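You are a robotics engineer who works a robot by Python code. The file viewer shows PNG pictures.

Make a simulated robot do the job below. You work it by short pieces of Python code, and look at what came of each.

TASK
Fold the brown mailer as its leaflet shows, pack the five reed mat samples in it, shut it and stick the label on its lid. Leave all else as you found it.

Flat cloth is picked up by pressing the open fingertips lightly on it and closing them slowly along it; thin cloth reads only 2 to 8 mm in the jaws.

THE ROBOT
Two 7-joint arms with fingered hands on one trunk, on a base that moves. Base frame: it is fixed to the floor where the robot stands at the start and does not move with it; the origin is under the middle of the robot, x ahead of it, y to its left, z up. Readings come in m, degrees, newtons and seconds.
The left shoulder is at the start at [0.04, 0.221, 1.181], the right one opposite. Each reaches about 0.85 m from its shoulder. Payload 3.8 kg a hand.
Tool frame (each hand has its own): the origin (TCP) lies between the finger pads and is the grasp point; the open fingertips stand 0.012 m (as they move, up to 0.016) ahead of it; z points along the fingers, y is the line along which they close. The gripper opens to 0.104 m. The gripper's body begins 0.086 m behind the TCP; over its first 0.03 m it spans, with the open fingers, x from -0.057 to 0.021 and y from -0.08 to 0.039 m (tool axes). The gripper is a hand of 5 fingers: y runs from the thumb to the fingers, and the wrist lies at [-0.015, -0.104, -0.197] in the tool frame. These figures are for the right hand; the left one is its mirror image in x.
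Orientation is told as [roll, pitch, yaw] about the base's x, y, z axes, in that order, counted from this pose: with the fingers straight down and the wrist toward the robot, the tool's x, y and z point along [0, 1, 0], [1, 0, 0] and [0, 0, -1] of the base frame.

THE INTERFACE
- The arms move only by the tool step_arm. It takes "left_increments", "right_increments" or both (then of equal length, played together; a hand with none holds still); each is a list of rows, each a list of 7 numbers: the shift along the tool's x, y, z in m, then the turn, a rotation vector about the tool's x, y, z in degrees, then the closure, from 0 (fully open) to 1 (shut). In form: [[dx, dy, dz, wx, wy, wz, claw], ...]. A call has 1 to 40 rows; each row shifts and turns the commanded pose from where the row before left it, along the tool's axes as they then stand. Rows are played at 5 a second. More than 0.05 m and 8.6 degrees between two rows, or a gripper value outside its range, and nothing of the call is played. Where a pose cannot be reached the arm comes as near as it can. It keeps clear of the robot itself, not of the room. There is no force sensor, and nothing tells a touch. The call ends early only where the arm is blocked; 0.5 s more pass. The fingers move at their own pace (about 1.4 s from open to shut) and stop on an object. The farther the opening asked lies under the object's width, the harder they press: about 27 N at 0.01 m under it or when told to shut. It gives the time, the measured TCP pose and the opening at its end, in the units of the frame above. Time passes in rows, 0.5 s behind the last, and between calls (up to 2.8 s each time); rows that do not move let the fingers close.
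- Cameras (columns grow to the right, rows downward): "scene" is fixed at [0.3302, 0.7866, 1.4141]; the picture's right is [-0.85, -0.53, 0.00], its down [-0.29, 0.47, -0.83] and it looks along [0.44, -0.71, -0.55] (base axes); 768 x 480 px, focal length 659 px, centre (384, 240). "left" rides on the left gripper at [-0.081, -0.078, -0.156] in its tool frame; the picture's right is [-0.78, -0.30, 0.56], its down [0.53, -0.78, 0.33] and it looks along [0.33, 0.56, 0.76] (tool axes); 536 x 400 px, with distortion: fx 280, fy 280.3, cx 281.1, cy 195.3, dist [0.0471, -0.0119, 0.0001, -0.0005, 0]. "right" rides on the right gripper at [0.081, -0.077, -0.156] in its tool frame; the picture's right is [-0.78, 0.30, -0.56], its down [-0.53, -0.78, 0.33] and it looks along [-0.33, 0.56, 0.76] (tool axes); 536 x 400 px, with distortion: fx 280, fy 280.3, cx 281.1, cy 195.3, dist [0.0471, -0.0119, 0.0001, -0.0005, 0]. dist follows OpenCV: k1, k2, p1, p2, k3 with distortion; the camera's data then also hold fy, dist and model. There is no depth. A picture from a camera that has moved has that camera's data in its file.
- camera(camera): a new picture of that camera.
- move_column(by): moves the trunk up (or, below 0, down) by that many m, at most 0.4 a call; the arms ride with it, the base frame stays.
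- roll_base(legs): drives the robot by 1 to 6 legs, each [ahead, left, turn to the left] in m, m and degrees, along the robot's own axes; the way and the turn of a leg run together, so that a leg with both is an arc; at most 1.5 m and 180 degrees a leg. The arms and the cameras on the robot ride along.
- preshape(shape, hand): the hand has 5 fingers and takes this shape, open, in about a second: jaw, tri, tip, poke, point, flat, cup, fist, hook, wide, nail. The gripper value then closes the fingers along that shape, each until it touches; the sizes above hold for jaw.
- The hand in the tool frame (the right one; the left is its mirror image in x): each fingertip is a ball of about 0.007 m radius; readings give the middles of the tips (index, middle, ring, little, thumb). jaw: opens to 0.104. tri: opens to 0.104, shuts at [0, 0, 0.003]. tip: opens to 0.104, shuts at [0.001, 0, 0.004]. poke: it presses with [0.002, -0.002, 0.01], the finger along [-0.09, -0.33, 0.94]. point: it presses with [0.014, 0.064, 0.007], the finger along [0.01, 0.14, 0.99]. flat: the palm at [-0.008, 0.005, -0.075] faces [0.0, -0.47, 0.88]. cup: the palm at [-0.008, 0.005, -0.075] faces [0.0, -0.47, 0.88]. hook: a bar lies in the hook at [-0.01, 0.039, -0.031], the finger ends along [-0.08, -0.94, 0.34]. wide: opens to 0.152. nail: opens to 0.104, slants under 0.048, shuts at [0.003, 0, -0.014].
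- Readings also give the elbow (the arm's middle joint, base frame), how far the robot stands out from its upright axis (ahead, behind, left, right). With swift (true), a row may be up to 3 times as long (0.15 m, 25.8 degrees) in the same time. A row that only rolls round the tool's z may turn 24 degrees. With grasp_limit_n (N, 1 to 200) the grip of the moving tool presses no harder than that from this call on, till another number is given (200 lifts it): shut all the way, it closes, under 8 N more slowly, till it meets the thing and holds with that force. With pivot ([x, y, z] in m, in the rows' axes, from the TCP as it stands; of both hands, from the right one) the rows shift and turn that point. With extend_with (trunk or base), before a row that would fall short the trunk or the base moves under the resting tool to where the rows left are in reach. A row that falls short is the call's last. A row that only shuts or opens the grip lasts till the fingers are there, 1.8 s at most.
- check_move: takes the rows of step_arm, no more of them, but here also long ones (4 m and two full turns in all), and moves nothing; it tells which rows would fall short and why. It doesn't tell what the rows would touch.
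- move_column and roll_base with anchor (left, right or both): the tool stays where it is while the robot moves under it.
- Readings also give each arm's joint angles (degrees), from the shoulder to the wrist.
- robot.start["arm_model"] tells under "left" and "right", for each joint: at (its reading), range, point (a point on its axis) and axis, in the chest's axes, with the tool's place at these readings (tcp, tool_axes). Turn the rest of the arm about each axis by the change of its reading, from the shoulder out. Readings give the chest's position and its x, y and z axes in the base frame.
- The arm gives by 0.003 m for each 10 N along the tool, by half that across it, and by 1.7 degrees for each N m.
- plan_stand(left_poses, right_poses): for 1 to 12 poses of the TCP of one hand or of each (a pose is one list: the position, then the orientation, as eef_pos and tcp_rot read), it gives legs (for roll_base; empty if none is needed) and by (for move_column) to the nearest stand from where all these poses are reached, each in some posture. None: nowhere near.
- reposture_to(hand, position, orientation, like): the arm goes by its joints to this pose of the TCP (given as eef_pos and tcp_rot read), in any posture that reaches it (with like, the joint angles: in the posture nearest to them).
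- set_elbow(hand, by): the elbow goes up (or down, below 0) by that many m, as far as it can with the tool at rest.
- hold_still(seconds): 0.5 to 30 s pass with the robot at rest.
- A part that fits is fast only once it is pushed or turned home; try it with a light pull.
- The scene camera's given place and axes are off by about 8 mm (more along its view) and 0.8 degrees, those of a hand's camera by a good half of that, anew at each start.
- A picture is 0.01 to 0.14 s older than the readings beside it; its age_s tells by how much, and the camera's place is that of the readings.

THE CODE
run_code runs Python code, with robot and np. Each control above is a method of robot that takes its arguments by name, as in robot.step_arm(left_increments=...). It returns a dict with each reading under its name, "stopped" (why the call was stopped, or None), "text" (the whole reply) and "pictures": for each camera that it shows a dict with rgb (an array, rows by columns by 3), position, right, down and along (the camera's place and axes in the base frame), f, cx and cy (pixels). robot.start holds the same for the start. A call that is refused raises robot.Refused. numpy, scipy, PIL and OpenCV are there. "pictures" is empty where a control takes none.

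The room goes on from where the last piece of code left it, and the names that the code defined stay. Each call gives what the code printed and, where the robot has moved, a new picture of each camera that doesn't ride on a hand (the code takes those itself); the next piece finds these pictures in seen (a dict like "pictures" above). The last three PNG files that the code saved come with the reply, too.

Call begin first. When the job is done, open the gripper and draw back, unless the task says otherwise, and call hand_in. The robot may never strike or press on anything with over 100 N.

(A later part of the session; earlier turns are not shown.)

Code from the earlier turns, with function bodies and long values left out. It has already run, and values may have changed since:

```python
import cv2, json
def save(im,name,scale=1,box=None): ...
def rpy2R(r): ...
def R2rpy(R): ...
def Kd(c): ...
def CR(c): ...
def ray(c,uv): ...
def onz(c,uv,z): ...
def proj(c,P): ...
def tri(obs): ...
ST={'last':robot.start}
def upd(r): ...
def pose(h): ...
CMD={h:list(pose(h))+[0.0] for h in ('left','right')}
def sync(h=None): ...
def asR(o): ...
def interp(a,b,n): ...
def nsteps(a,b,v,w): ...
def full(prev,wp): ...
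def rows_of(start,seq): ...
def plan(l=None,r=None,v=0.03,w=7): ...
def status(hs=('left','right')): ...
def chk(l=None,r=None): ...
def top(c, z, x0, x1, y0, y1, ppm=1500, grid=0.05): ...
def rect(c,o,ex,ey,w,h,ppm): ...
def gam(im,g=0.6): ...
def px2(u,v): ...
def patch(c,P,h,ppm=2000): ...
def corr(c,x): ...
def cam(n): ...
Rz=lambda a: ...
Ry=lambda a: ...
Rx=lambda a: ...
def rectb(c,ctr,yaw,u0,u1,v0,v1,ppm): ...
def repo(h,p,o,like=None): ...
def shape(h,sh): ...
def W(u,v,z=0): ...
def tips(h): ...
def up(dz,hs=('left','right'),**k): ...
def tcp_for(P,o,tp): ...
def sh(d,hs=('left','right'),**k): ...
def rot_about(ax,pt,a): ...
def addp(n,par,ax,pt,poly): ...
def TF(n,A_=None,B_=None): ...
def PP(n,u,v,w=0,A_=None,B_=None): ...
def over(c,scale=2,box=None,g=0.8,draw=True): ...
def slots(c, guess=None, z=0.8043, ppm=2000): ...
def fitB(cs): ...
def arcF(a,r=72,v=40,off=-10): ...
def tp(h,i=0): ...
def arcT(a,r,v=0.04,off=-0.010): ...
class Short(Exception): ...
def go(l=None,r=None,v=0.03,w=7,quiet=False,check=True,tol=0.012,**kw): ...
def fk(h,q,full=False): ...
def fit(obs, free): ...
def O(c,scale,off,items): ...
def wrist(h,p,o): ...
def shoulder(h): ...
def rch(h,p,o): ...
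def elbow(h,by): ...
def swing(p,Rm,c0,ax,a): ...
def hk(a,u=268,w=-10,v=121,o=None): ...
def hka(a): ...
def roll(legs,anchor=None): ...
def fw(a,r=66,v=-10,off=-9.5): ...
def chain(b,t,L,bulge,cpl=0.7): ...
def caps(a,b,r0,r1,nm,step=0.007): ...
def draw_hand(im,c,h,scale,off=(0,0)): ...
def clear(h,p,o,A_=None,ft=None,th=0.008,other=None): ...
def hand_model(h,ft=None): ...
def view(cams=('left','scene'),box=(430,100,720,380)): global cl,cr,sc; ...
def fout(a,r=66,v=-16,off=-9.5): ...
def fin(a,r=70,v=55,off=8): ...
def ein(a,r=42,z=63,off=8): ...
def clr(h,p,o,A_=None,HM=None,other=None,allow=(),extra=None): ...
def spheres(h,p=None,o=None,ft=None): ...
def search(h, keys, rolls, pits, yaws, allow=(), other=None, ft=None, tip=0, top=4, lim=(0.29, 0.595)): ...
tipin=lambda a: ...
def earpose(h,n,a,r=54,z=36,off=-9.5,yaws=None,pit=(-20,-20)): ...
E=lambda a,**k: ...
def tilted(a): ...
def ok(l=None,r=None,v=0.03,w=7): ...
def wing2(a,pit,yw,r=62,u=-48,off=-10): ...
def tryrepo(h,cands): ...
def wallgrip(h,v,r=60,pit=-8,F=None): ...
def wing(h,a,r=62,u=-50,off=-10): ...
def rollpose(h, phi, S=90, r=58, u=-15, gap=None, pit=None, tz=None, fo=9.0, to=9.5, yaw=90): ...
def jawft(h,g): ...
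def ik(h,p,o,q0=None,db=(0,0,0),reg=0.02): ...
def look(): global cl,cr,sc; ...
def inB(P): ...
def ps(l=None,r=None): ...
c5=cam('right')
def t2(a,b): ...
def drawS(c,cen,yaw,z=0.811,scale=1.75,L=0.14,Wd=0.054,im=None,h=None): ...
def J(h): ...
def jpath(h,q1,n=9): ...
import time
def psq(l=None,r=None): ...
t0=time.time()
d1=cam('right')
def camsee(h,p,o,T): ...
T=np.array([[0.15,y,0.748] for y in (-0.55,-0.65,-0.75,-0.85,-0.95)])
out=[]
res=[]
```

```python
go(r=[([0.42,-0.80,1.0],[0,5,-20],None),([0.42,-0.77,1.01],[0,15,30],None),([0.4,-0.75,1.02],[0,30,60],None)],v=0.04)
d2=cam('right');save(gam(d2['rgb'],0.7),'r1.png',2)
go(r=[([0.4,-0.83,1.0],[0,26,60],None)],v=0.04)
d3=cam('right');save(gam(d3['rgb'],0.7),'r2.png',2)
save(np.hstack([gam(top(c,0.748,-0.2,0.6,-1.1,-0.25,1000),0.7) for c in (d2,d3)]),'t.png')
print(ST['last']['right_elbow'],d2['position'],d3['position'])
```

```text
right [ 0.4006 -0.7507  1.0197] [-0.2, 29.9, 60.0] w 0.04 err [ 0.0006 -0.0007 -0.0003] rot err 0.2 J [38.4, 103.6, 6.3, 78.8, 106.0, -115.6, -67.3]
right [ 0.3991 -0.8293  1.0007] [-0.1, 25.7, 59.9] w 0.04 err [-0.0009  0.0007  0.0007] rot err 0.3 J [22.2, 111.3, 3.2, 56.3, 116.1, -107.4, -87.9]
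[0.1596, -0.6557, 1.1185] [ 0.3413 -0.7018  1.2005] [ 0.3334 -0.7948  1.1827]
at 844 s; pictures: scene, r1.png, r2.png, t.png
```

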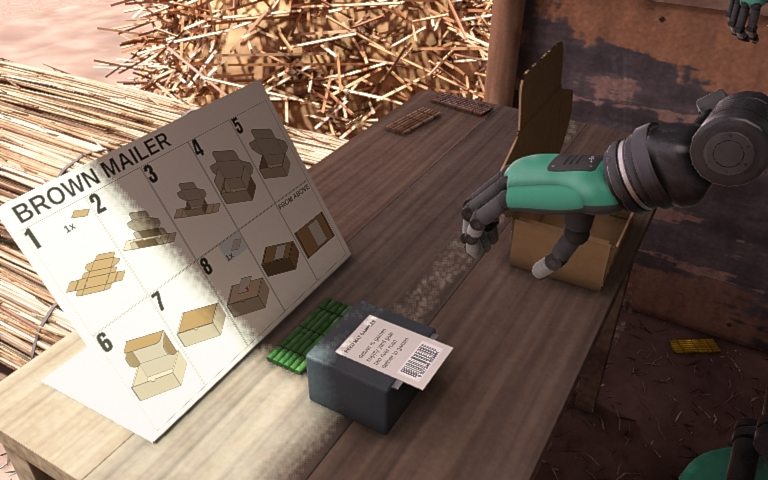

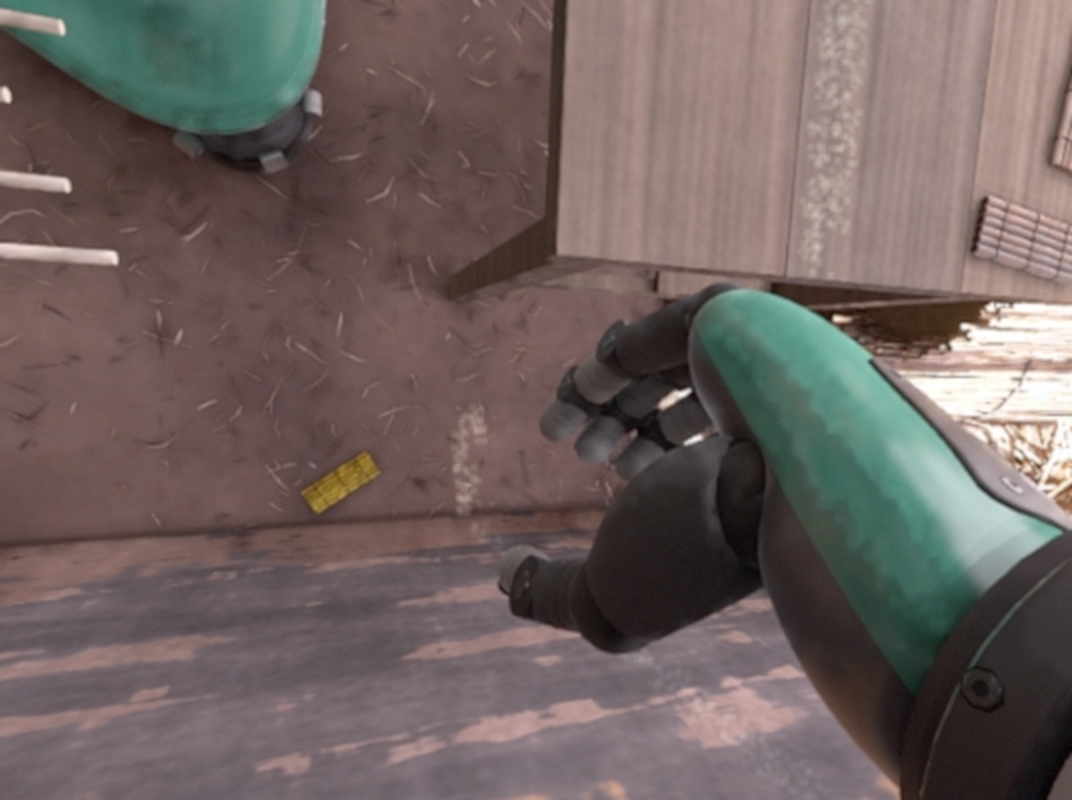

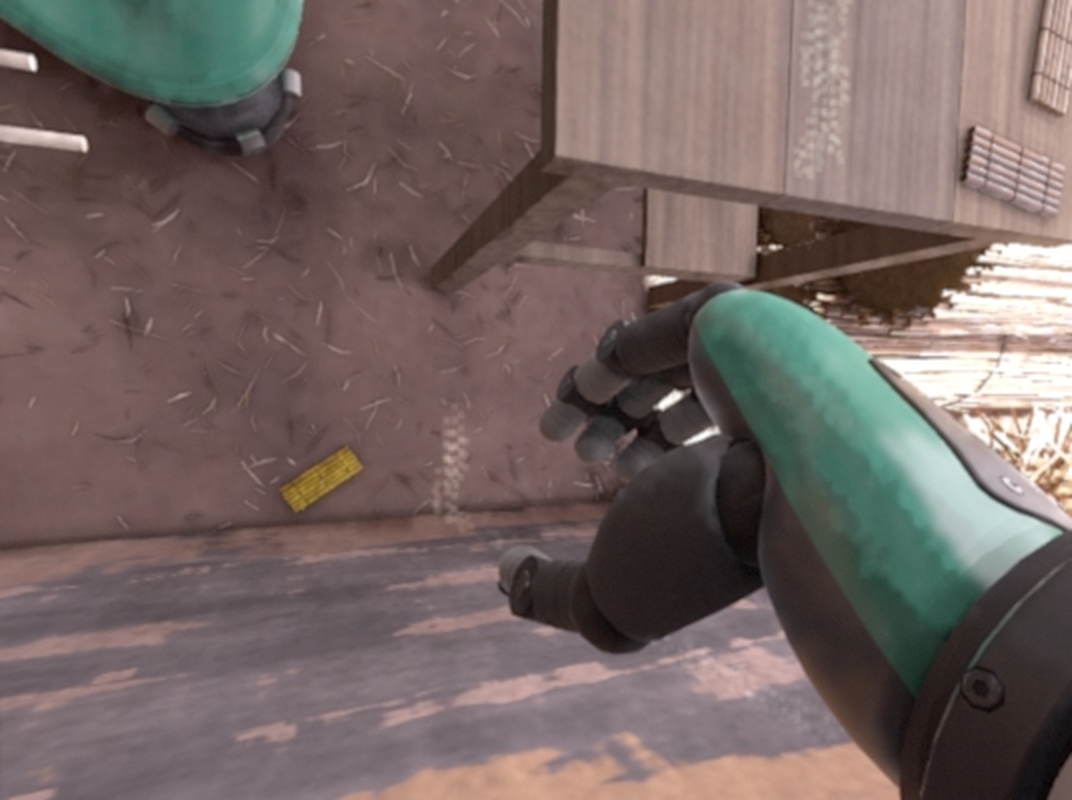

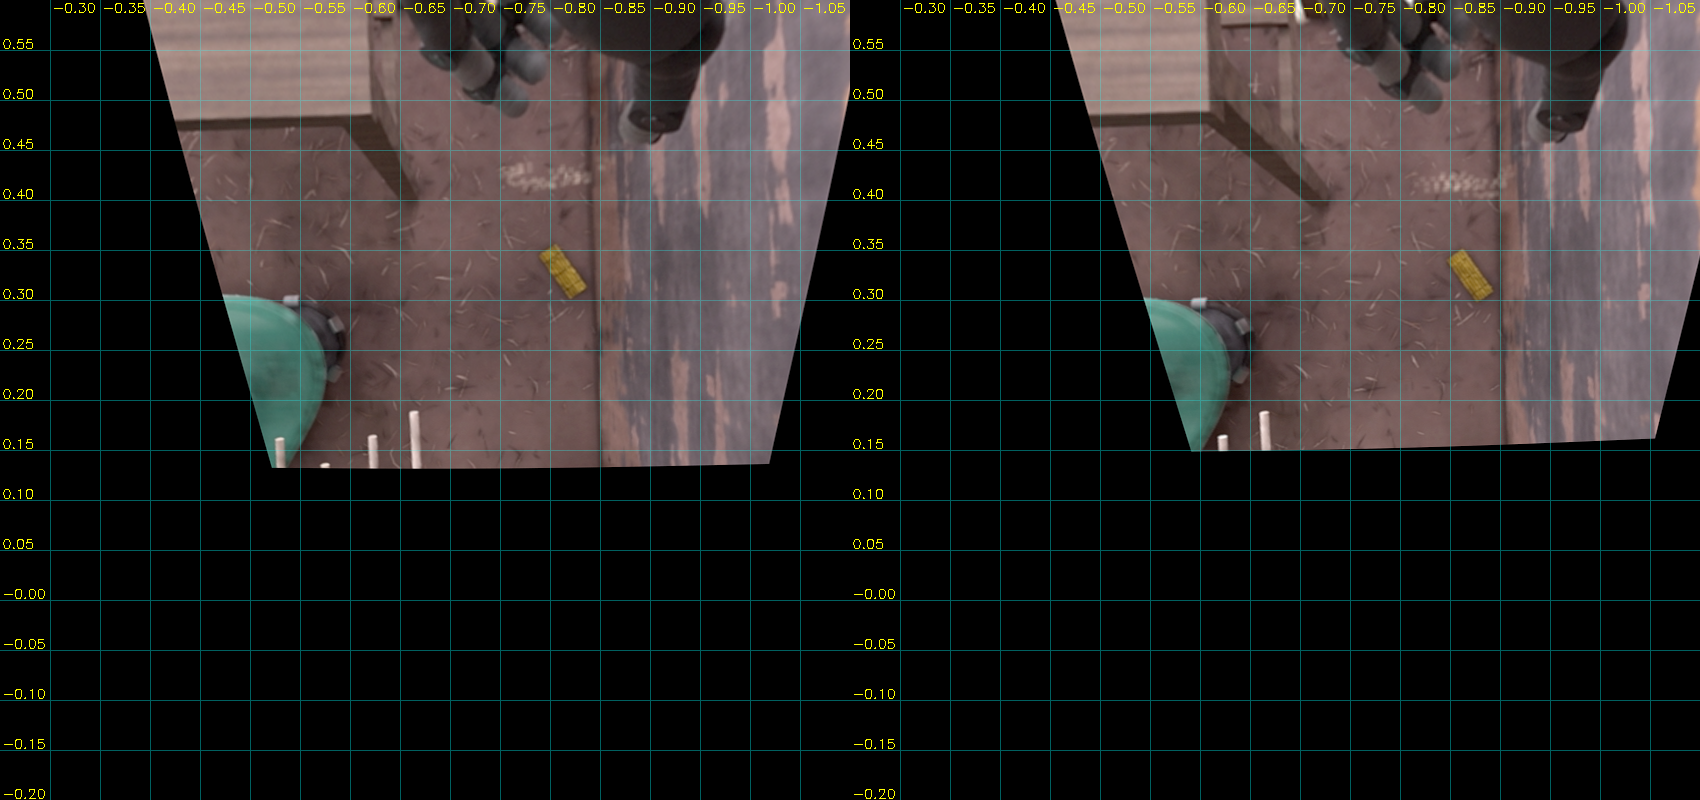

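```python
go(l=[([0.47,0.36,0.97],[0,-15,0],None)],r=[([0.42,-0.75,0.96],[0,5,60],None)],v=0.03)
r_=upd(robot.move_column(by=-0.107,anchor='both'));sync();status()
print(r_['stopped'],r_['stands out'],r_['trunk travel left (down, up)'],r_['chest position'],r_['chest axes'],shoulder('right'),r_['right_elbow'],r_['left_elbow'])
S_=shoulder('left')
for o in ([0,26,0],[0,0,0],[0,45,0]):
    for z in (0.06,0.03,0.012):
        p=np.array([S_[0]+0.03,S_[1]+0.16,z])
        t=robot.check_move(left_increments=rows_of(CMD['left'],[[np.array([S_[0]+0.05,S_[1]+0.25,0.5]),asR(o),CMD['left'][2]],[p,asR(o),CMD['left'][2]]]))['text']
        print(o,z,rch('left',p,o),t.split('\n')[0][:260])
```

```text
left [0.4704 0.3594 0.9686] [-0.2, -15.0, 0.4] w 0.0413 err [ 0.0004 -0.0006 -0.0014] rot err 0.4 J [77.1, 129.9, -53.8, 114.4, 123.0, -40.5, -13.4]
right [ 0.4206 -0.7506  0.9622] [0.0, 4.8, 60.2] w 0.04 err [ 0.0006 -0.0006  0.0022] rot err 0.3 J [58.2, 104.6, -27.1, 71.7, 129.4, -101.4, -77.4]
left [0.4696 0.359  0.9692] [-0.2, -15.1, 0.5] w 0.0413 err [0. 0. 0.] rot err 0.0 J [87.0, 137.0, -35.2, 103.2, 136.6, -60.4, -16.6]
right [ 0.4207 -0.7503  0.9627] [-0.1, 4.8, 60.2] w 0.04 err [0. 0. 0.] rot err 0.0 J [50.6, 119.7, -7.2, 57.2, 143.2, -115.3, -79.7]
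None [0.489, 0.366, 0.587, 0.728] [0.0, 0.456] [0.1547, -0.1648, 0.8907] [[0.8587, 0.002, -0.5125], [-0.0024, 1.0, 0.0], [0.5125, 0.0012, 0.8587]] [ 0.1894 -0.3857  0.8703] [0.1704, -0.6421, 1.0126] [0.0368, 0.2673, 1.002]
[0, 26, 0] 0.06 0.613 left hand would fall short: row 1, 2 (row 1: joint 2 at its end (1 is at the shoulder); short by 0.223 m and 17.0 degrees; another posture of the arm reaches the last pose; with extend_with the robot looks for a place from which the rows are in reach)
[0, 26, 0] 0.03 0.642 left hand would fall short: row 1, 2 (row 1: joint 2 at its end (1 is at the shoulder); short by 0.223 m and 17.0 degrees; no clear posture reaches the last pose from here; with extend_with the robot looks for a place from which the rows are in reach)
[0, 26, 0] 0.012 0.659 left hand would fall short: row 1, 2 (row 1: joint 2 at its end (1 is at the shoulder); short by 0.223 m and 17.0 degrees; no clear posture reaches the last pose from here; with extend_with the robot looks for a place from which the rows are in reach)
[0, 0, 0] 0.06 0.642 left hand would fall short: row 1, 2 (row 1: joint 1, 2 at its end (1 is at the shoulder); short by 0.289 m and 8.0 degrees; no clear posture reaches the last pose from here; with extend_with the robot looks for a place from which the rows are in reach)
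[0, 0, 0] 0.03 0.671 left hand would fall short: row 1, 2 (row 1: joint 1, 2 at its end (1 is at the shoulder); short by 0.289 m and 8.0 degrees; no clear posture reaches the last pose from here; with extend_with the robot looks for a place from which the rows are in reach)
[0, 0, 0] 0.012 0.688 left hand would fall short: row 1, 2 (row 1: joint 1, 2 at its end (1 is at the shoulder); short by 0.289 m and 8.0 degrees; no clear posture reaches the last pose from here; with extend_with the robot looks for a place from which the rows are in reach)
[0, 45, 0] 0.06 0.629 left hand would fall short: row 2 (row 2: the arm is stretched; short by 0.006 m and 0.0 degrees; no clear posture reaches the last pose from here; with extend_with the robot looks for a place from which the rows are in reach)
[0, 45, 0] 0.03 0.658 left hand would fall short: row 2 (row 2: the arm is stretched; short by 0.038 m and 0.0 degrees; no clear posture reaches the last pose from here; with extend_with the robot looks for a place from which the rows are in reach)
[0, 45, 0] 0.012 0.675 left hand would fall short: row 2 (row 2: the arm is stretched; short by 0.058 m and 0.0 degrees; no clear posture reaches the last pose from here; with extend_with the robot looks for a place from which the rows are in reach)
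at 848 s; pictures: scene
```

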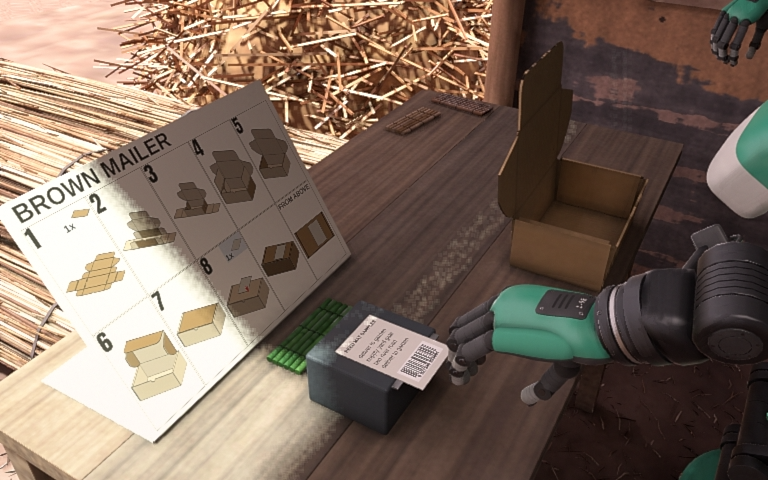

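```python
elbow('left',-0.13)
go(l=[([0.42,0.45,0.93],[0,0,30],None)],v=0.03)
e1=cam('left');save(gam(e1['rgb'],0.7),'l.png',2)
save(gam(top(e1,0.0,-0.4,1.0,0.0,1.5,600,0.1),0.7),'t.png');print(ST['last']['left_elbow'])
```

```text
None [0.1141, 0.3384, 0.8733]
left [0.4698 0.3587 0.9695] [-0.2, -15.1, 0.5] w 0.0413 err [ 0.0002 -0.0003  0.0003] rot err 0.0 J [129.5, 108.6, -46.5, 102.9, 102.6, -88.4, -0.5]
left [0.4185 0.4502 0.9288] [0.0, 0.0, 29.9] w 0.0413 err [-0.0015  0.0002 -0.0012] rot err 0.1 J [121.8, 110.1, -44.1, 96.3, 85.0, -100.6, 12.9]
[0.1056, 0.3351, 0.8876]
at 851 s; pictures: scene, l.png, t.png
```

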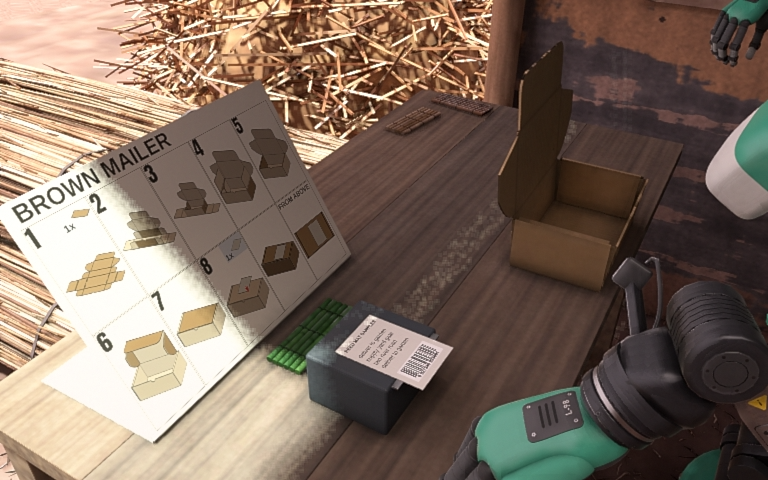

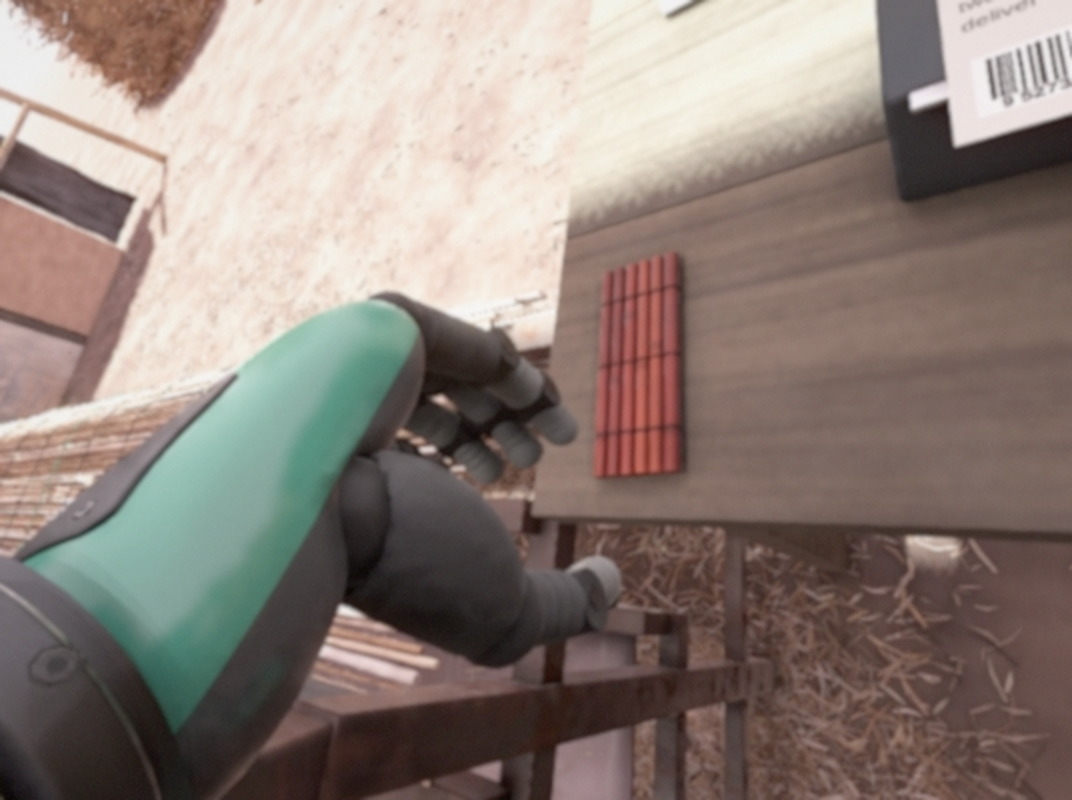

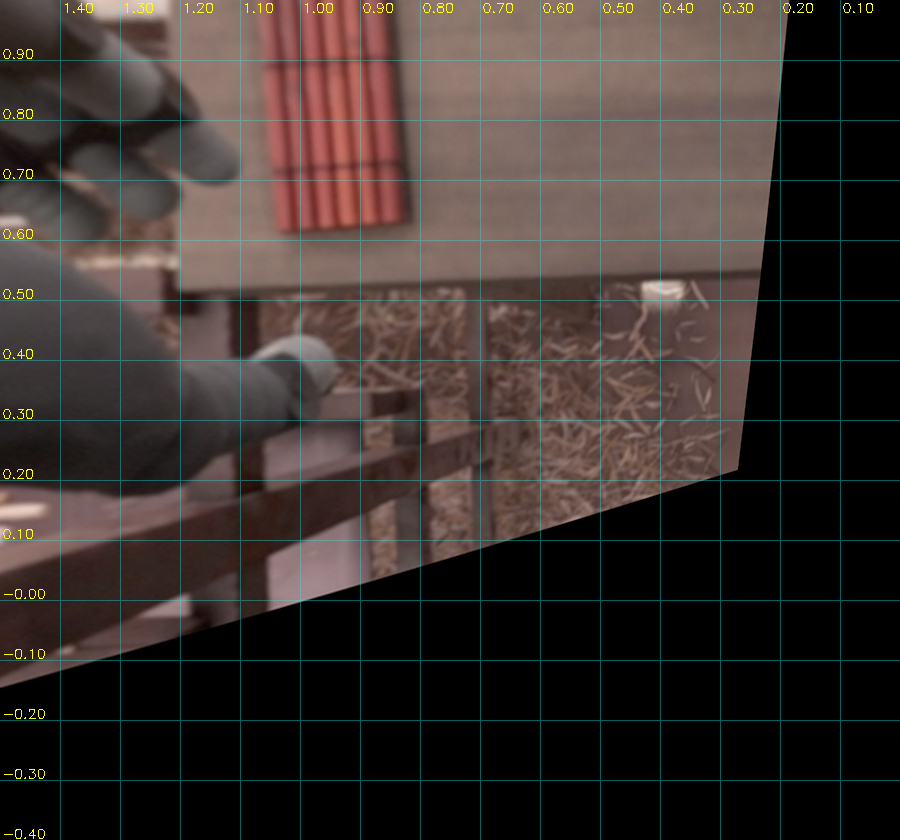

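```python
print('red',[onz(e1,np.array(uv)/2,0.809).round(3) for uv in [(608,270),(678,253),(682,470),(597,477)]])
print('rear pivot',t2((372,297),(272,190)),'rear mid pivot',t2((293,413),(207,327)),'vent',t2((548,308),(497,200)))
T=np.array([[0.04,-0.04,0.75],[-0.15,-0.04,0.72],[0.25,-0.1,0.78],[0.2,-0.04,0.55]])
out=[]
for x in (0.0,0.1,0.2,0.28):
  for y in (0.2,0.27,0.34):
   for z in (0.5,0.58,0.66):
    for ya in range(-170,-59,20):
      for pi in (-60,-45,-30,-15):
        for ro in (-30,0,30):
          p=[x,y,z];o=[ro,pi,ya];v_,c=camsee('left',p,o,T);w_=wrist('left',p,o)
          if v_.all() and 0.33<rch('left',p,o)<0.58 and w_[0]<0.34 and w_[1]<0.49 and c[1]<0.5 and 0.62<c[2]<0.8: out.append((p,o,c))
print(len(out))
res=[]
for p,o,c in out[::max(1,len(out)//80)]:
    q,e,mg=ik('left',p,o,[20,50,0,90,90,-80,-60]);res.append((round(mg),p,o,q.round(0),round(e),c.round(2),fk('left',q,True)[2][3].round(2)))
res.sort(key=lambda x:-x[0]+x[4]*10)
for x in res[:8]: print(x)
```

```text
red [array([0.594, 0.526, 0.809]), array([0.595, 0.475, 0.809]), array([0.456, 0.462, 0.809]), array([0.452, 0.516, 0.809])]
rear pivot (array([-0.226, -0.255,  0.622]), [0.0011, 0.0011]) rear mid pivot (array([-0.186, -0.28 ,  0.414]), [0.001, 0.001]) vent (array([ 0.03 , -0.232,  0.827]), [0.0012, 0.0012])
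0
at 851 s; pictures: none, as the robot has not moved
```

```python
T=np.array([[0.04,-0.04,0.75],[-0.08,-0.04,0.72],[0.25,-0.1,0.78]])
out=[]
for x in (-0.1,0.0,0.1,0.2,0.28):
  for y in (0.16,0.22,0.28,0.34):
   for z in (0.45,0.52,0.6,0.68):
    for ya in range(-170,-39,20):
      for pi in (-75,-60,-45,-30,-15):
        for ro in (-30,0,30):
          p=[x,y,z];o=[ro,pi,ya];v_,c=camsee('left',p,o,T)
          if not v_.all(): continue
          w_=wrist('left',p,o)
          if 0.33<rch('left',p,o)<0.59 and w_[0]<0.34 and w_[1]<0.5 and c[1]<0.52 and 0.55<c[2]<0.82: out.append((p,o,c))
print(len(out))
res=[]
for p,o,c in out[::max(1,len(out)//80)]:
    q,e,mg=ik('left',p,o,[20,50,0,90,90,-80,-60]);res.append((round(mg),p,o,q.round(0),round(e),c.round(2),fk('left',q,True)[2][3].round(2)))
res.sort(key=lambda x:-x[0]+x[4]*10)
for x in res[:8]: print(x)
```

```text
190
(19, [0.1, 0.16, 0.6], [-30, -45, -110], array([  50.,  113.,  -90.,  125.,  138.,  -91., -137.]), 0, array([0.17, 0.33, 0.67]), array([0.16, 0.34, 0.95]))
(17, [0.1, 0.22, 0.6], [-30, -45, -110], array([  47.,  113.,  -87.,  114.,  138.,  -98., -145.]), 0, array([0.17, 0.39, 0.67]), array([0.17, 0.34, 0.95]))
(15, [0.0, 0.28, 0.6], [-30, -30, -90], array([  66.,  126., -118.,  101.,  137.,  -94., -157.]), 0, array([0.01, 0.43, 0.71]), array([0.09, 0.31, 0.98]))
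(14, [0.0, 0.16, 0.6], [-30, -45, -90], array([  60.,  120., -122.,  116.,  141.,  -87., -158.]), 0, array([0.01, 0.34, 0.67]), array([0.11, 0.32, 0.97]))
(14, [0.1, 0.34, 0.6], [-30, -30, -110], array([  50.,  117.,  -88.,   98.,  132., -101., -152.]), 0, array([0.16, 0.48, 0.71]), array([0.15, 0.33, 0.97]))
(12, [0.1, 0.28, 0.68], [-30, -30, -110], array([  53.,  135.,  -84.,  119.,  135., -103., -146.]), 0, array([0.16, 0.42, 0.79]), array([0.12, 0.28, 1.04]))
(10, [0.0, 0.22, 0.6], [-30, -45, -90], array([  63.,  119., -122.,  105.,  141.,  -96., -162.]), 0, array([0.01, 0.4 , 0.67]), array([0.11, 0.32, 0.96]))
(9, [0.0, 0.28, 0.68], [-30, -30, -90], array([  54.,  138., -108.,  108.,  140.,  -99., -162.]), 0, array([0.01, 0.43, 0.79]), array([0.1 , 0.27, 1.05]))
at 851 s; pictures: none, as the robot has not moved
```

```python
pth=[([0.36,0.38,0.94],[0,-5,-20],None),([0.27,0.32,0.90],[-5,-15,-65],None),([0.18,0.27,0.75],[-20,-30,-95],None),([0.1,0.22,0.6],[-30,-45,-110],None)]
for p,o,g in pth: print(wrist('left',p,o).round(2),rch('left',p,o))
go(l=pth,v=0.04)
e2=cam('left');save(gam(e2['rgb'],0.7),'l.png',2);print(e2['position'],ST['last']['left_elbow'])
```

```text
[0.25 0.44 1.13] 0.464
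[0.24 0.47 1.06] 0.46
[0.28 0.44 0.85] 0.396
[0.27 0.36 0.64] 0.387
Traceback (most recent call last):
  File "code144", line 3, in <module>
    go(l=pth,v=0.04)
    ~~^^^^^^^^^^^^^^
  File "code22", line 9, in go
    if 'every row is in reach' not in t: raise Short(t[:900])
                                         ^^^^^^^^^^^^^^^^^^^^
Short: left hand would fall short: row 16, 17, 18, 19 (row 16: joint 5, 6 at its end (1 is at the shoulder); short by 0.007 m and 2.0 degrees; another posture of the arm reaches the last pose; with extend_with the robot looks for a place from which the rows are in reach)
left fingertips at the last pose, as now bent (base frame): [[0.085, 0.205, 0.62], [0.096, 0.194, 0.614], [0.11, 0.185, 0.611], [0.128, 0.179, 0.615], [0.103, 0.239, 0.578]]
at 851 s; pictures: scene
```

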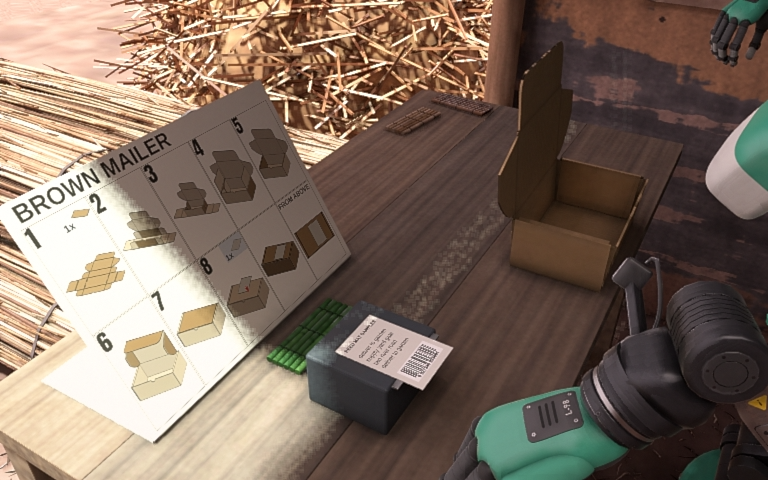

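```python
go(l=pth[:3],v=0.04)
e2=cam('left');save(gam(e2['rgb'],0.7),'l.png',2);print(e2['position'],ST['last']['left_elbow'])
for w in [([0.14,0.22,0.66],[-25,-35,-100],None),([0.14,0.22,0.66],[-15,-35,-90],None),([0.16,0.22,0.66],[-5,-35,-90],None)]:
    print(w,ok(l=[w]))
```

```text
Traceback (most recent call last):
  File "code145", line 1, in <module>
    go(l=pth[:3],v=0.04)
    ~~^^^^^^^^^^^^^^^^^^
  File "code22", line 9, in go
    if 'every row is in reach' not in t: raise Short(t[:900])
                                         ^^^^^^^^^^^^^^^^^^^^
Short: left hand would fall short: row 16, 17, 18, 19 (row 16: joint 5, 6 at its end (1 is at the shoulder); short by 0.007 m and 2.0 degrees; another posture of the arm reaches the last pose; with extend_with the robot looks for a place from which the rows are in reach)
left fingertips at the last pose, as now bent (base frame): [[0.169, 0.247, 0.763], [0.185, 0.242, 0.758], [0.201, 0.239, 0.757], [0.219, 0.239, 0.763], [0.18, 0.295, 0.733]]
at 851 s; pictures: scene
```

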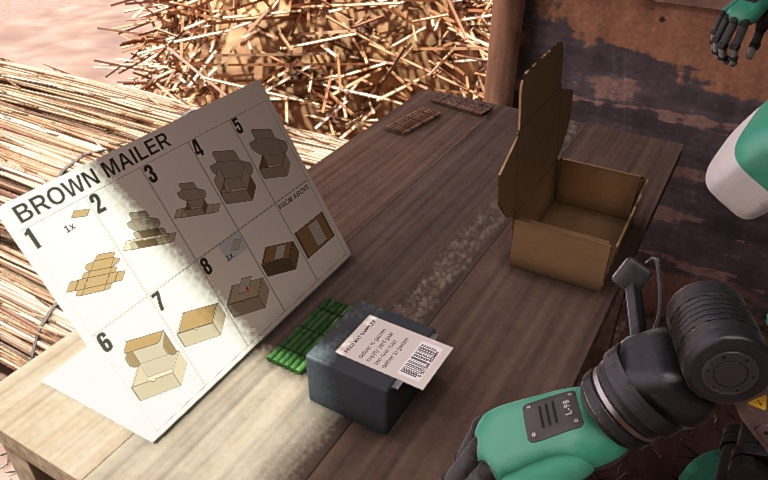

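```python
pth=[([0.33,0.38,0.90],[0,0,0],None),([0.27,0.37,0.75],[0,10,-10],None),([0.24,0.36,0.55],[0,20,-25],None),([0.2,0.36,0.38],[0,20,-55],None),([0.16,0.28,0.40],[0,-20,-90],None),([0.14,0.21,0.47],[0,-52,-105],None)]
for i,(p,o,g) in enumerate(pth): print(wrist('left',p,o).round(2),rch('left',p,o),ok(l=pth[:i+1]))
```

```text
[0.23 0.4  1.1 ] 0.411 True
[0.21 0.4  0.96] 0.353 True
[0.22 0.39 0.77] 0.345 False
[0.19 0.39 0.6 ] 0.43 False
[0.17 0.45 0.55] 0.503 False
[0.21 0.42 0.51] 0.51 False
at 851 s; pictures: scene
```

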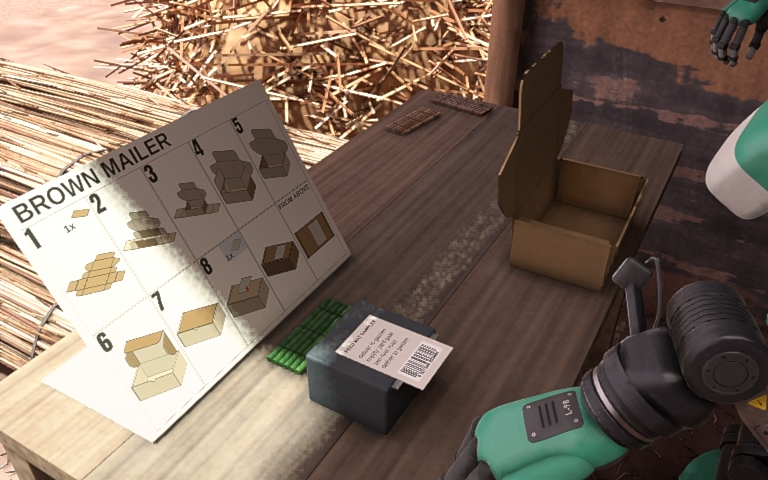

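```python
go(l=[([0.55,0.43,0.96],[0,-20,5],None),([0.66,0.43,0.98],[0,-35,0],None)],v=0.04);print(ST['last']['left_elbow'])
elbow('left',-0.10)
```

```text
left [0.6625 0.4303 0.9798] [0.0, -34.7, 0.1] w 0.0413 err [ 0.0025  0.0003 -0.0002] rot err 0.3 J [122.0, 89.1, -52.8, 77.4, 97.2, -57.3, -14.2]
[0.2169, 0.3482, 0.8897]
None [0.3355, 0.3049, 0.813]
left [0.6624 0.43   0.9802] [0.0, -34.9, -0.2] w 0.0413 err [0.0024 0.     0.0002] rot err 0.2 J [89.7, 55.6, 19.6, 77.3, 57.1, -86.4, -21.7]
at 856 s; pictures: scene
```

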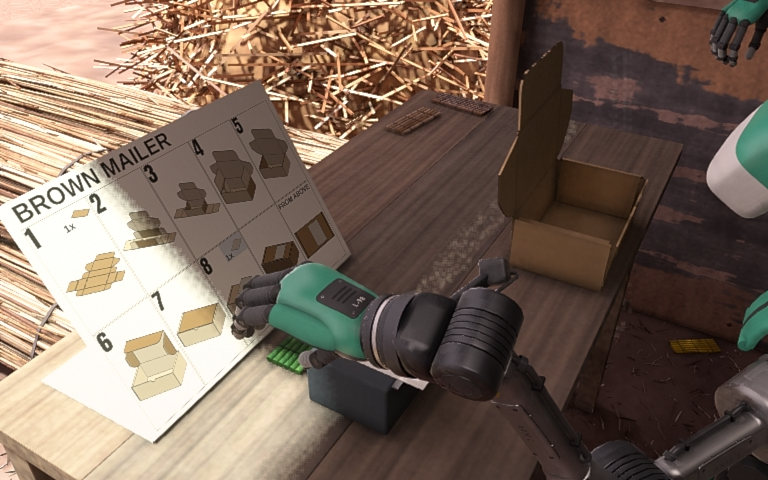

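```python
pth=[([0.52,0.44,0.93],[0,-45,5],None),([0.37,0.43,0.85],[0,-45,5],None),([0.33,0.42,0.70],[0,-30,0],None),([0.26,0.38,0.45],[0,0,-10],None),([0.2,0.33,0.36],[0,10,-50],None),([0.16,0.26,0.38],[0,-20,-90],None),([0.14,0.21,0.46],[0,-52,-105],None)]
for i,(p,o,g) in enumerate(pth): print(wrist('left',p,o).round(2),rch('left',p,o),ok(l=pth[:i+1]))
go(l=pth[:2],v=0.04);print(ST['last']['left_elbow'])
```

```text
[0.31 0.44 1.  ] 0.418 True
[0.16 0.43 0.92] 0.375 True
[0.14 0.44 0.82] 0.386 True
[0.16 0.41 0.65] 0.421 True
[0.17 0.39 0.57] 0.449 True
[0.17 0.43 0.53] 0.502 True
[0.21 0.42 0.5 ] 0.519 True
left [0.3704 0.431  0.8496] [0.2, -45.0, 5.0] w 0.0412 err [ 0.0004  0.001  -0.0004] rot err 0.2 J [32.9, 33.9, 95.1, 117.1, 83.0, -100.9, -30.0]
[0.1963, 0.2474, 0.6455]
at 858 s; pictures: scene
```

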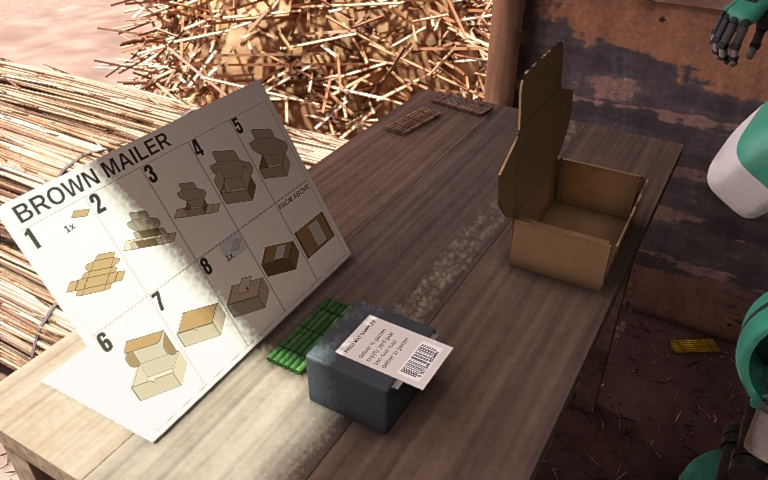

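```python
go(l=pth[2:],v=0.04)
e2=cam('left');save(gam(e2['rgb'],0.7),'l.png',2);print(e2['position'],ST['last']['left_elbow'])
```

```text
left [0.1383 0.2108 0.461 ] [-0.2, -51.9, -105.1] w 0.0412 err [-0.0017  0.0008  0.001 ] rot err 0.3 J [-30.2, 53.2, 15.2, 78.9, 127.7, -115.1, -151.1]
[0.1028 0.4009 0.502 ] [0.0546, 0.2953, 0.7638]
at 865 s; pictures: scene, l.png
```

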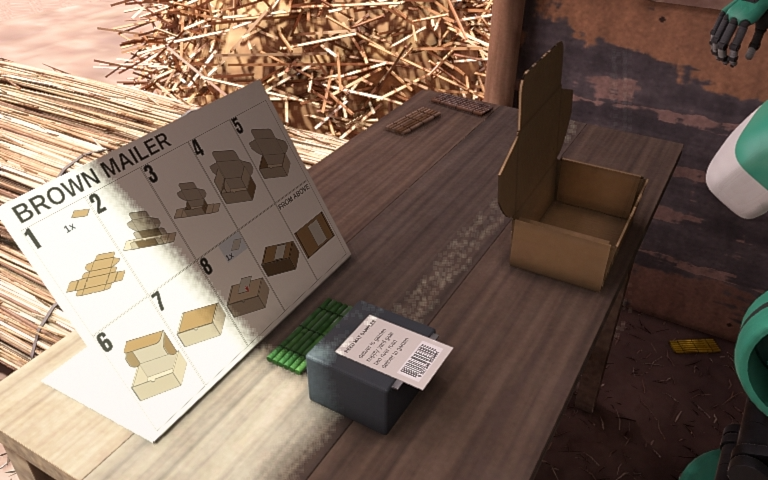

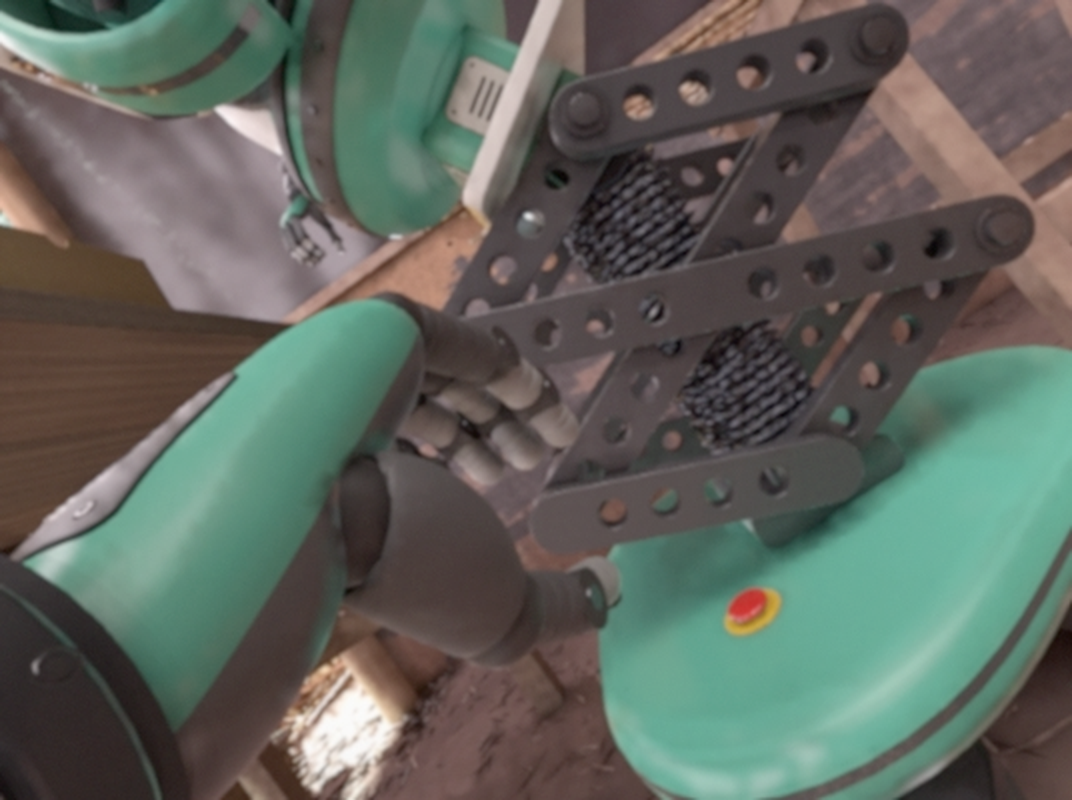

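```python
for w in [([0.08,0.20,0.62],[-30,-45,-95],None),([0.08,0.20,0.60],[-20,-45,-90],None),([0.10,0.18,0.58],[-15,-50,-95],None),([0.10,0.17,0.56],[-5,-55,-95],None),([0.12,0.17,0.54],[0,-55,-100],None)]:
    k=ok(l=[w]);print(w,k)
    if k: go(l=[w],v=0.03);break
e3=cam('left');save(gam(e3['rgb'],0.7),'l.png',2);print(e3['position'],ST['last']['left_elbow'])
def side(c,y,x0,x1,z0,z1,ppm=1500,grid=0.05):
    H=int((z1-z0)*ppm);Wd=int((x1-x0)*ppm)
    Z,X=np.meshgrid(z1-np.arange(H)/ppm,x1-np.arange(Wd)/ppm,indexing='ij')
    P=np.stack([X,np.full_like(X,y),Z],-1).reshape(-1,3)
    Q=(P-c['position'])@CR(c).T;K,d=Kd(c);x=Q[:,0]/Q[:,2];yy=Q[:,1]/Q[:,2];r2=x*x+yy*yy;f=1+d[0]*r2+d[1]*r2*r2
    u=K[0,0]*x*f+K[0,2];vv=K[1,1]*yy*f+K[1,2];u[(Q[:,2]<=0)|(r2>3)]=-10
    im=gam(cv2.remap(c['rgb'],u.reshape(H,Wd).astype(np.float32),vv.reshape(H,Wd).astype(np.float32),cv2.INTER_CUBIC),0.7);ov=im.copy()
    for g in np.arange(np.ceil(z0/grid)*grid,z1,grid):
        k=int(round((z1-g)*ppm));cv2.line(ov,(0,k),(Wd,k),(0,255,255),1)
        for I in (im,ov): cv2.putText(I,'%.2f'%g,(2,k-2),0,0.45,(255,255,0),1)
    for g in np.arange(np.ceil(x0/grid)*grid,x1,grid):
        k=int(round((x1-g)*ppm));cv2.line(ov,(k,0),(k,H),(0,255,255),1)
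        for I in (im,ov): cv2.putText(I,'%.2f'%g,(k+2,12),0,0.45,(255,255,0),1)
    return cv2.addWeighted(im,0.7,ov,0.3,0)
save(np.hstack([side(c,-0.164,-0.2,0.45,0.5,1.05,1300) for c in (e2,e3)]),'t.png')
```

```text
([0.08, 0.2, 0.62], [-30, -45, -95], None) False
([0.08, 0.2, 0.6], [-20, -45, -90], None) False
([0.1, 0.18, 0.58], [-15, -50, -95], None) True
left [0.0979 0.18   0.58  ] [-14.9, -50.0, -95.2] w 0.0412 err [-0.0021  0.      0.    ] rot err 0.1 J [-64.3, 44.7, 44.4, 108.0, 132.6, -113.7, -135.6]
[0.0739 0.3684 0.6377] [-0.0064, 0.2743, 0.8662]
at 866 s; pictures: scene, l.png, t.png
```

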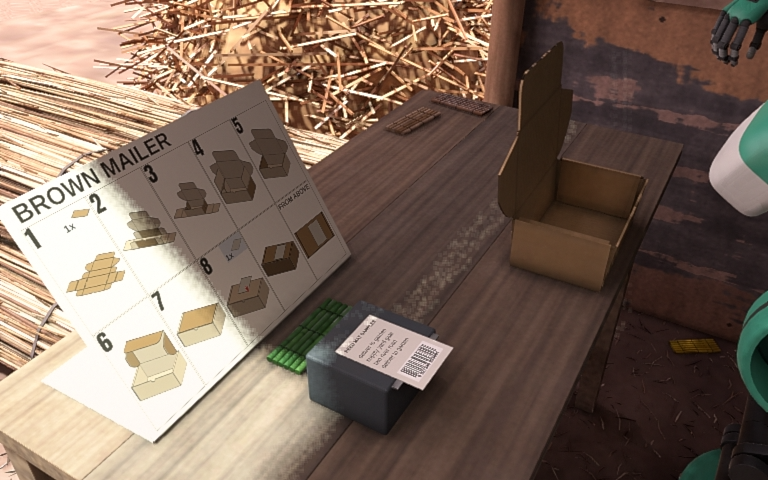

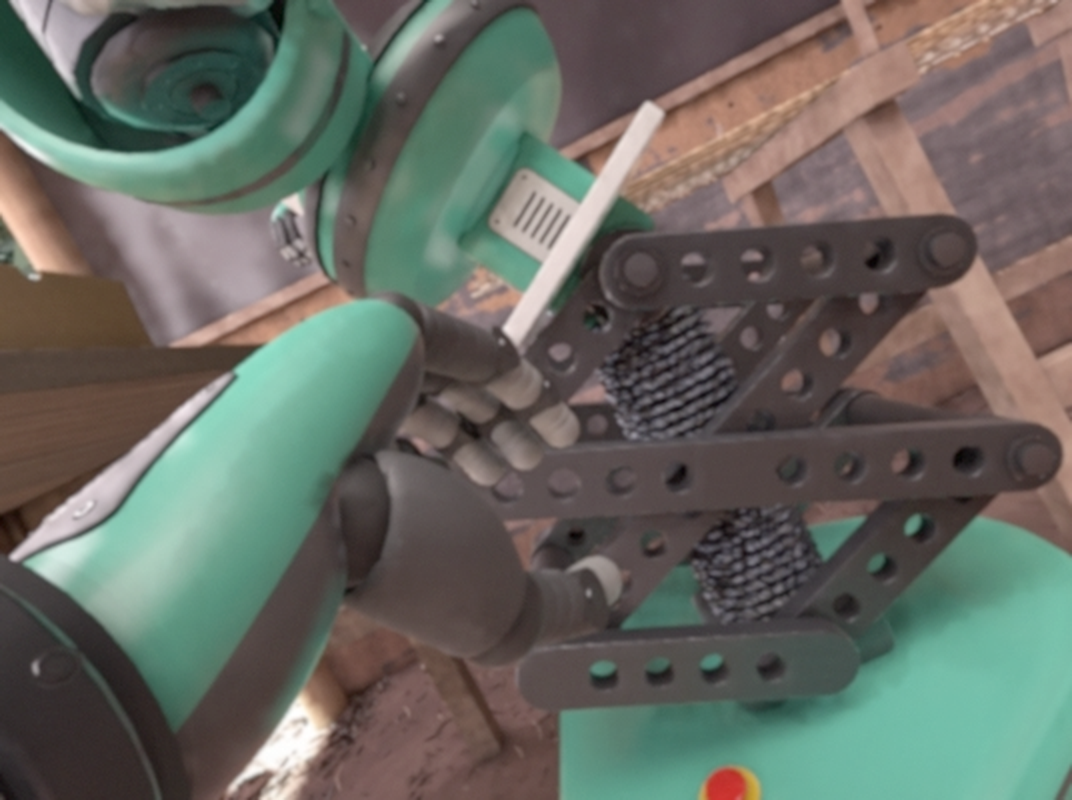

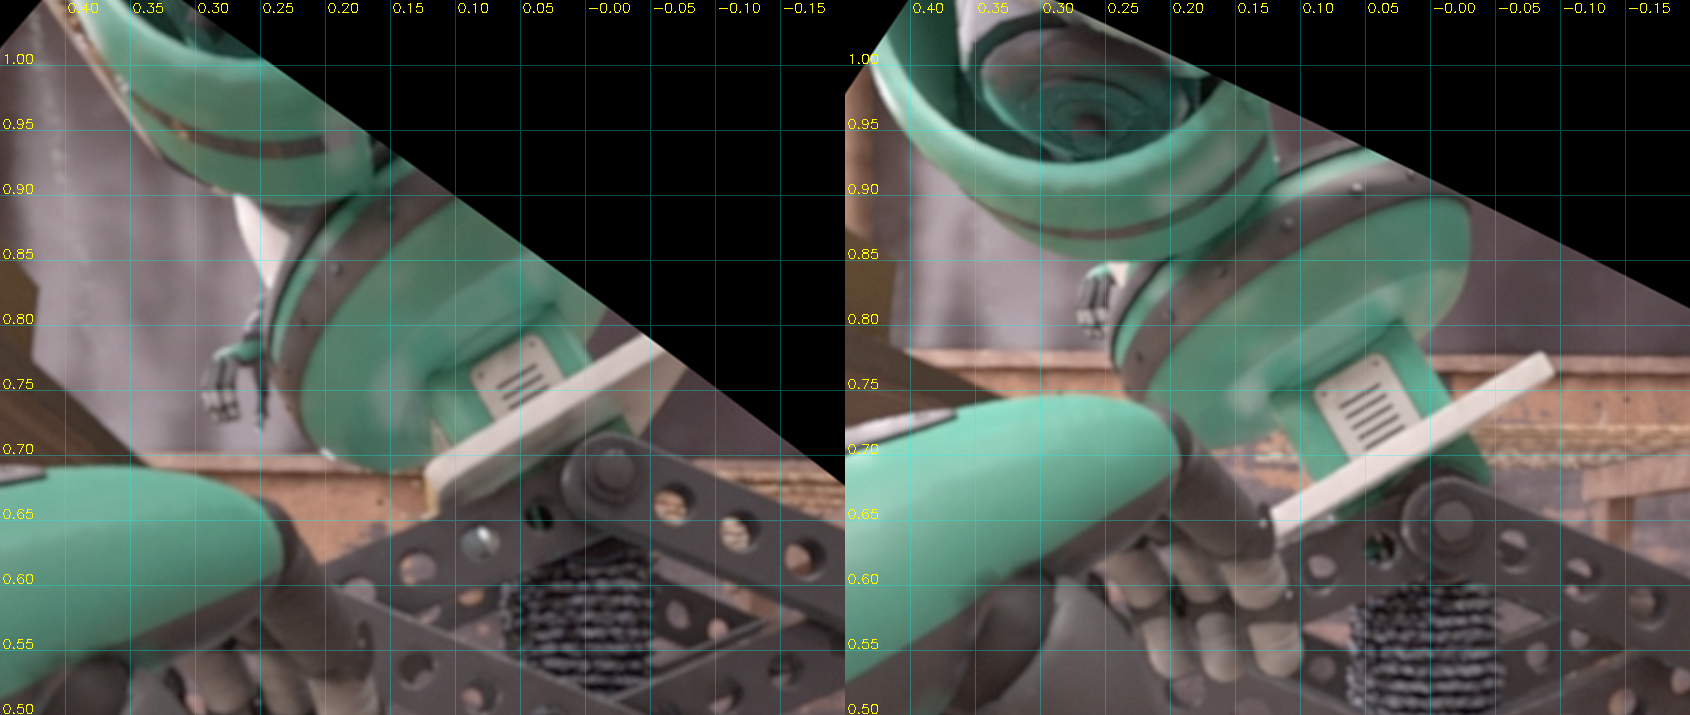

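```python
r_=ST['last'];print(r_['chest position'],r_['chest axes'],r_['trunk travel left (down, up)'],r_['robot x, y, heading'])
def t3(a,b):
    P,e=tri([(e2,np.array(a)/2),(e3,np.array(b)/2)]);C=np.array(r_['chest axes']);return P.round(3),(C@(P-r_['chest position'])).round(3),e
for n,a,b in [('pivot top',(586,110),(638,268)),('pivot rear',(876,38),(942,250)),('pivot rear low',(998,226),(1030,458)),('vent corner tl',(472,58),(524,170)),('vent corner bl',(448,117),(489,220)),('plate front top',(464,200),(503,330)),('estop',(748,605),(727,783))]:
    print(n,*t3(a,b))
save(gam(e3['rgb'],0.7),'l.png',6,(220,30,360,190));save(gam(e2['rgb'],0.7),'l2.png',6,(190,0,330,130))
```

```text
[0.1525, -0.1654, 0.8917] [[0.8607, 0.0019, -0.5091], [-0.0022, 1.0, 0.0], [0.5091, 0.0012, 0.8607]] [0.0, 0.456] [0.0378, -0.1643, 0.2]
pivot top [ 0.003 -0.045  0.648] [-0.004  0.12  -0.286] [0.0006, 0.0006]
pivot rear [-0.193 -0.043  0.562] [-0.129  0.123 -0.459] [0.0001, 0.0001]
pivot rear low [-0.184 -0.03   0.402] [-0.04   0.136 -0.593] [0.0006, 0.0006]
vent corner tl [ 0.043 -0.109  0.761] [-0.028  0.057 -0.168] [0.0005, 0.0005]
vent corner bl [ 0.088 -0.128  0.743] [ 0.02   0.037 -0.161] [0.001, 0.001]
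plate front top [ 0.115 -0.058  0.653] [ 0.09   0.107 -0.224] [0.0026, 0.0026]
estop [ 0.116 -0.04   0.259] [ 0.291  0.126 -0.563] [0.0012, 0.0012]
at 866 s; pictures: l.png, l2.png
```

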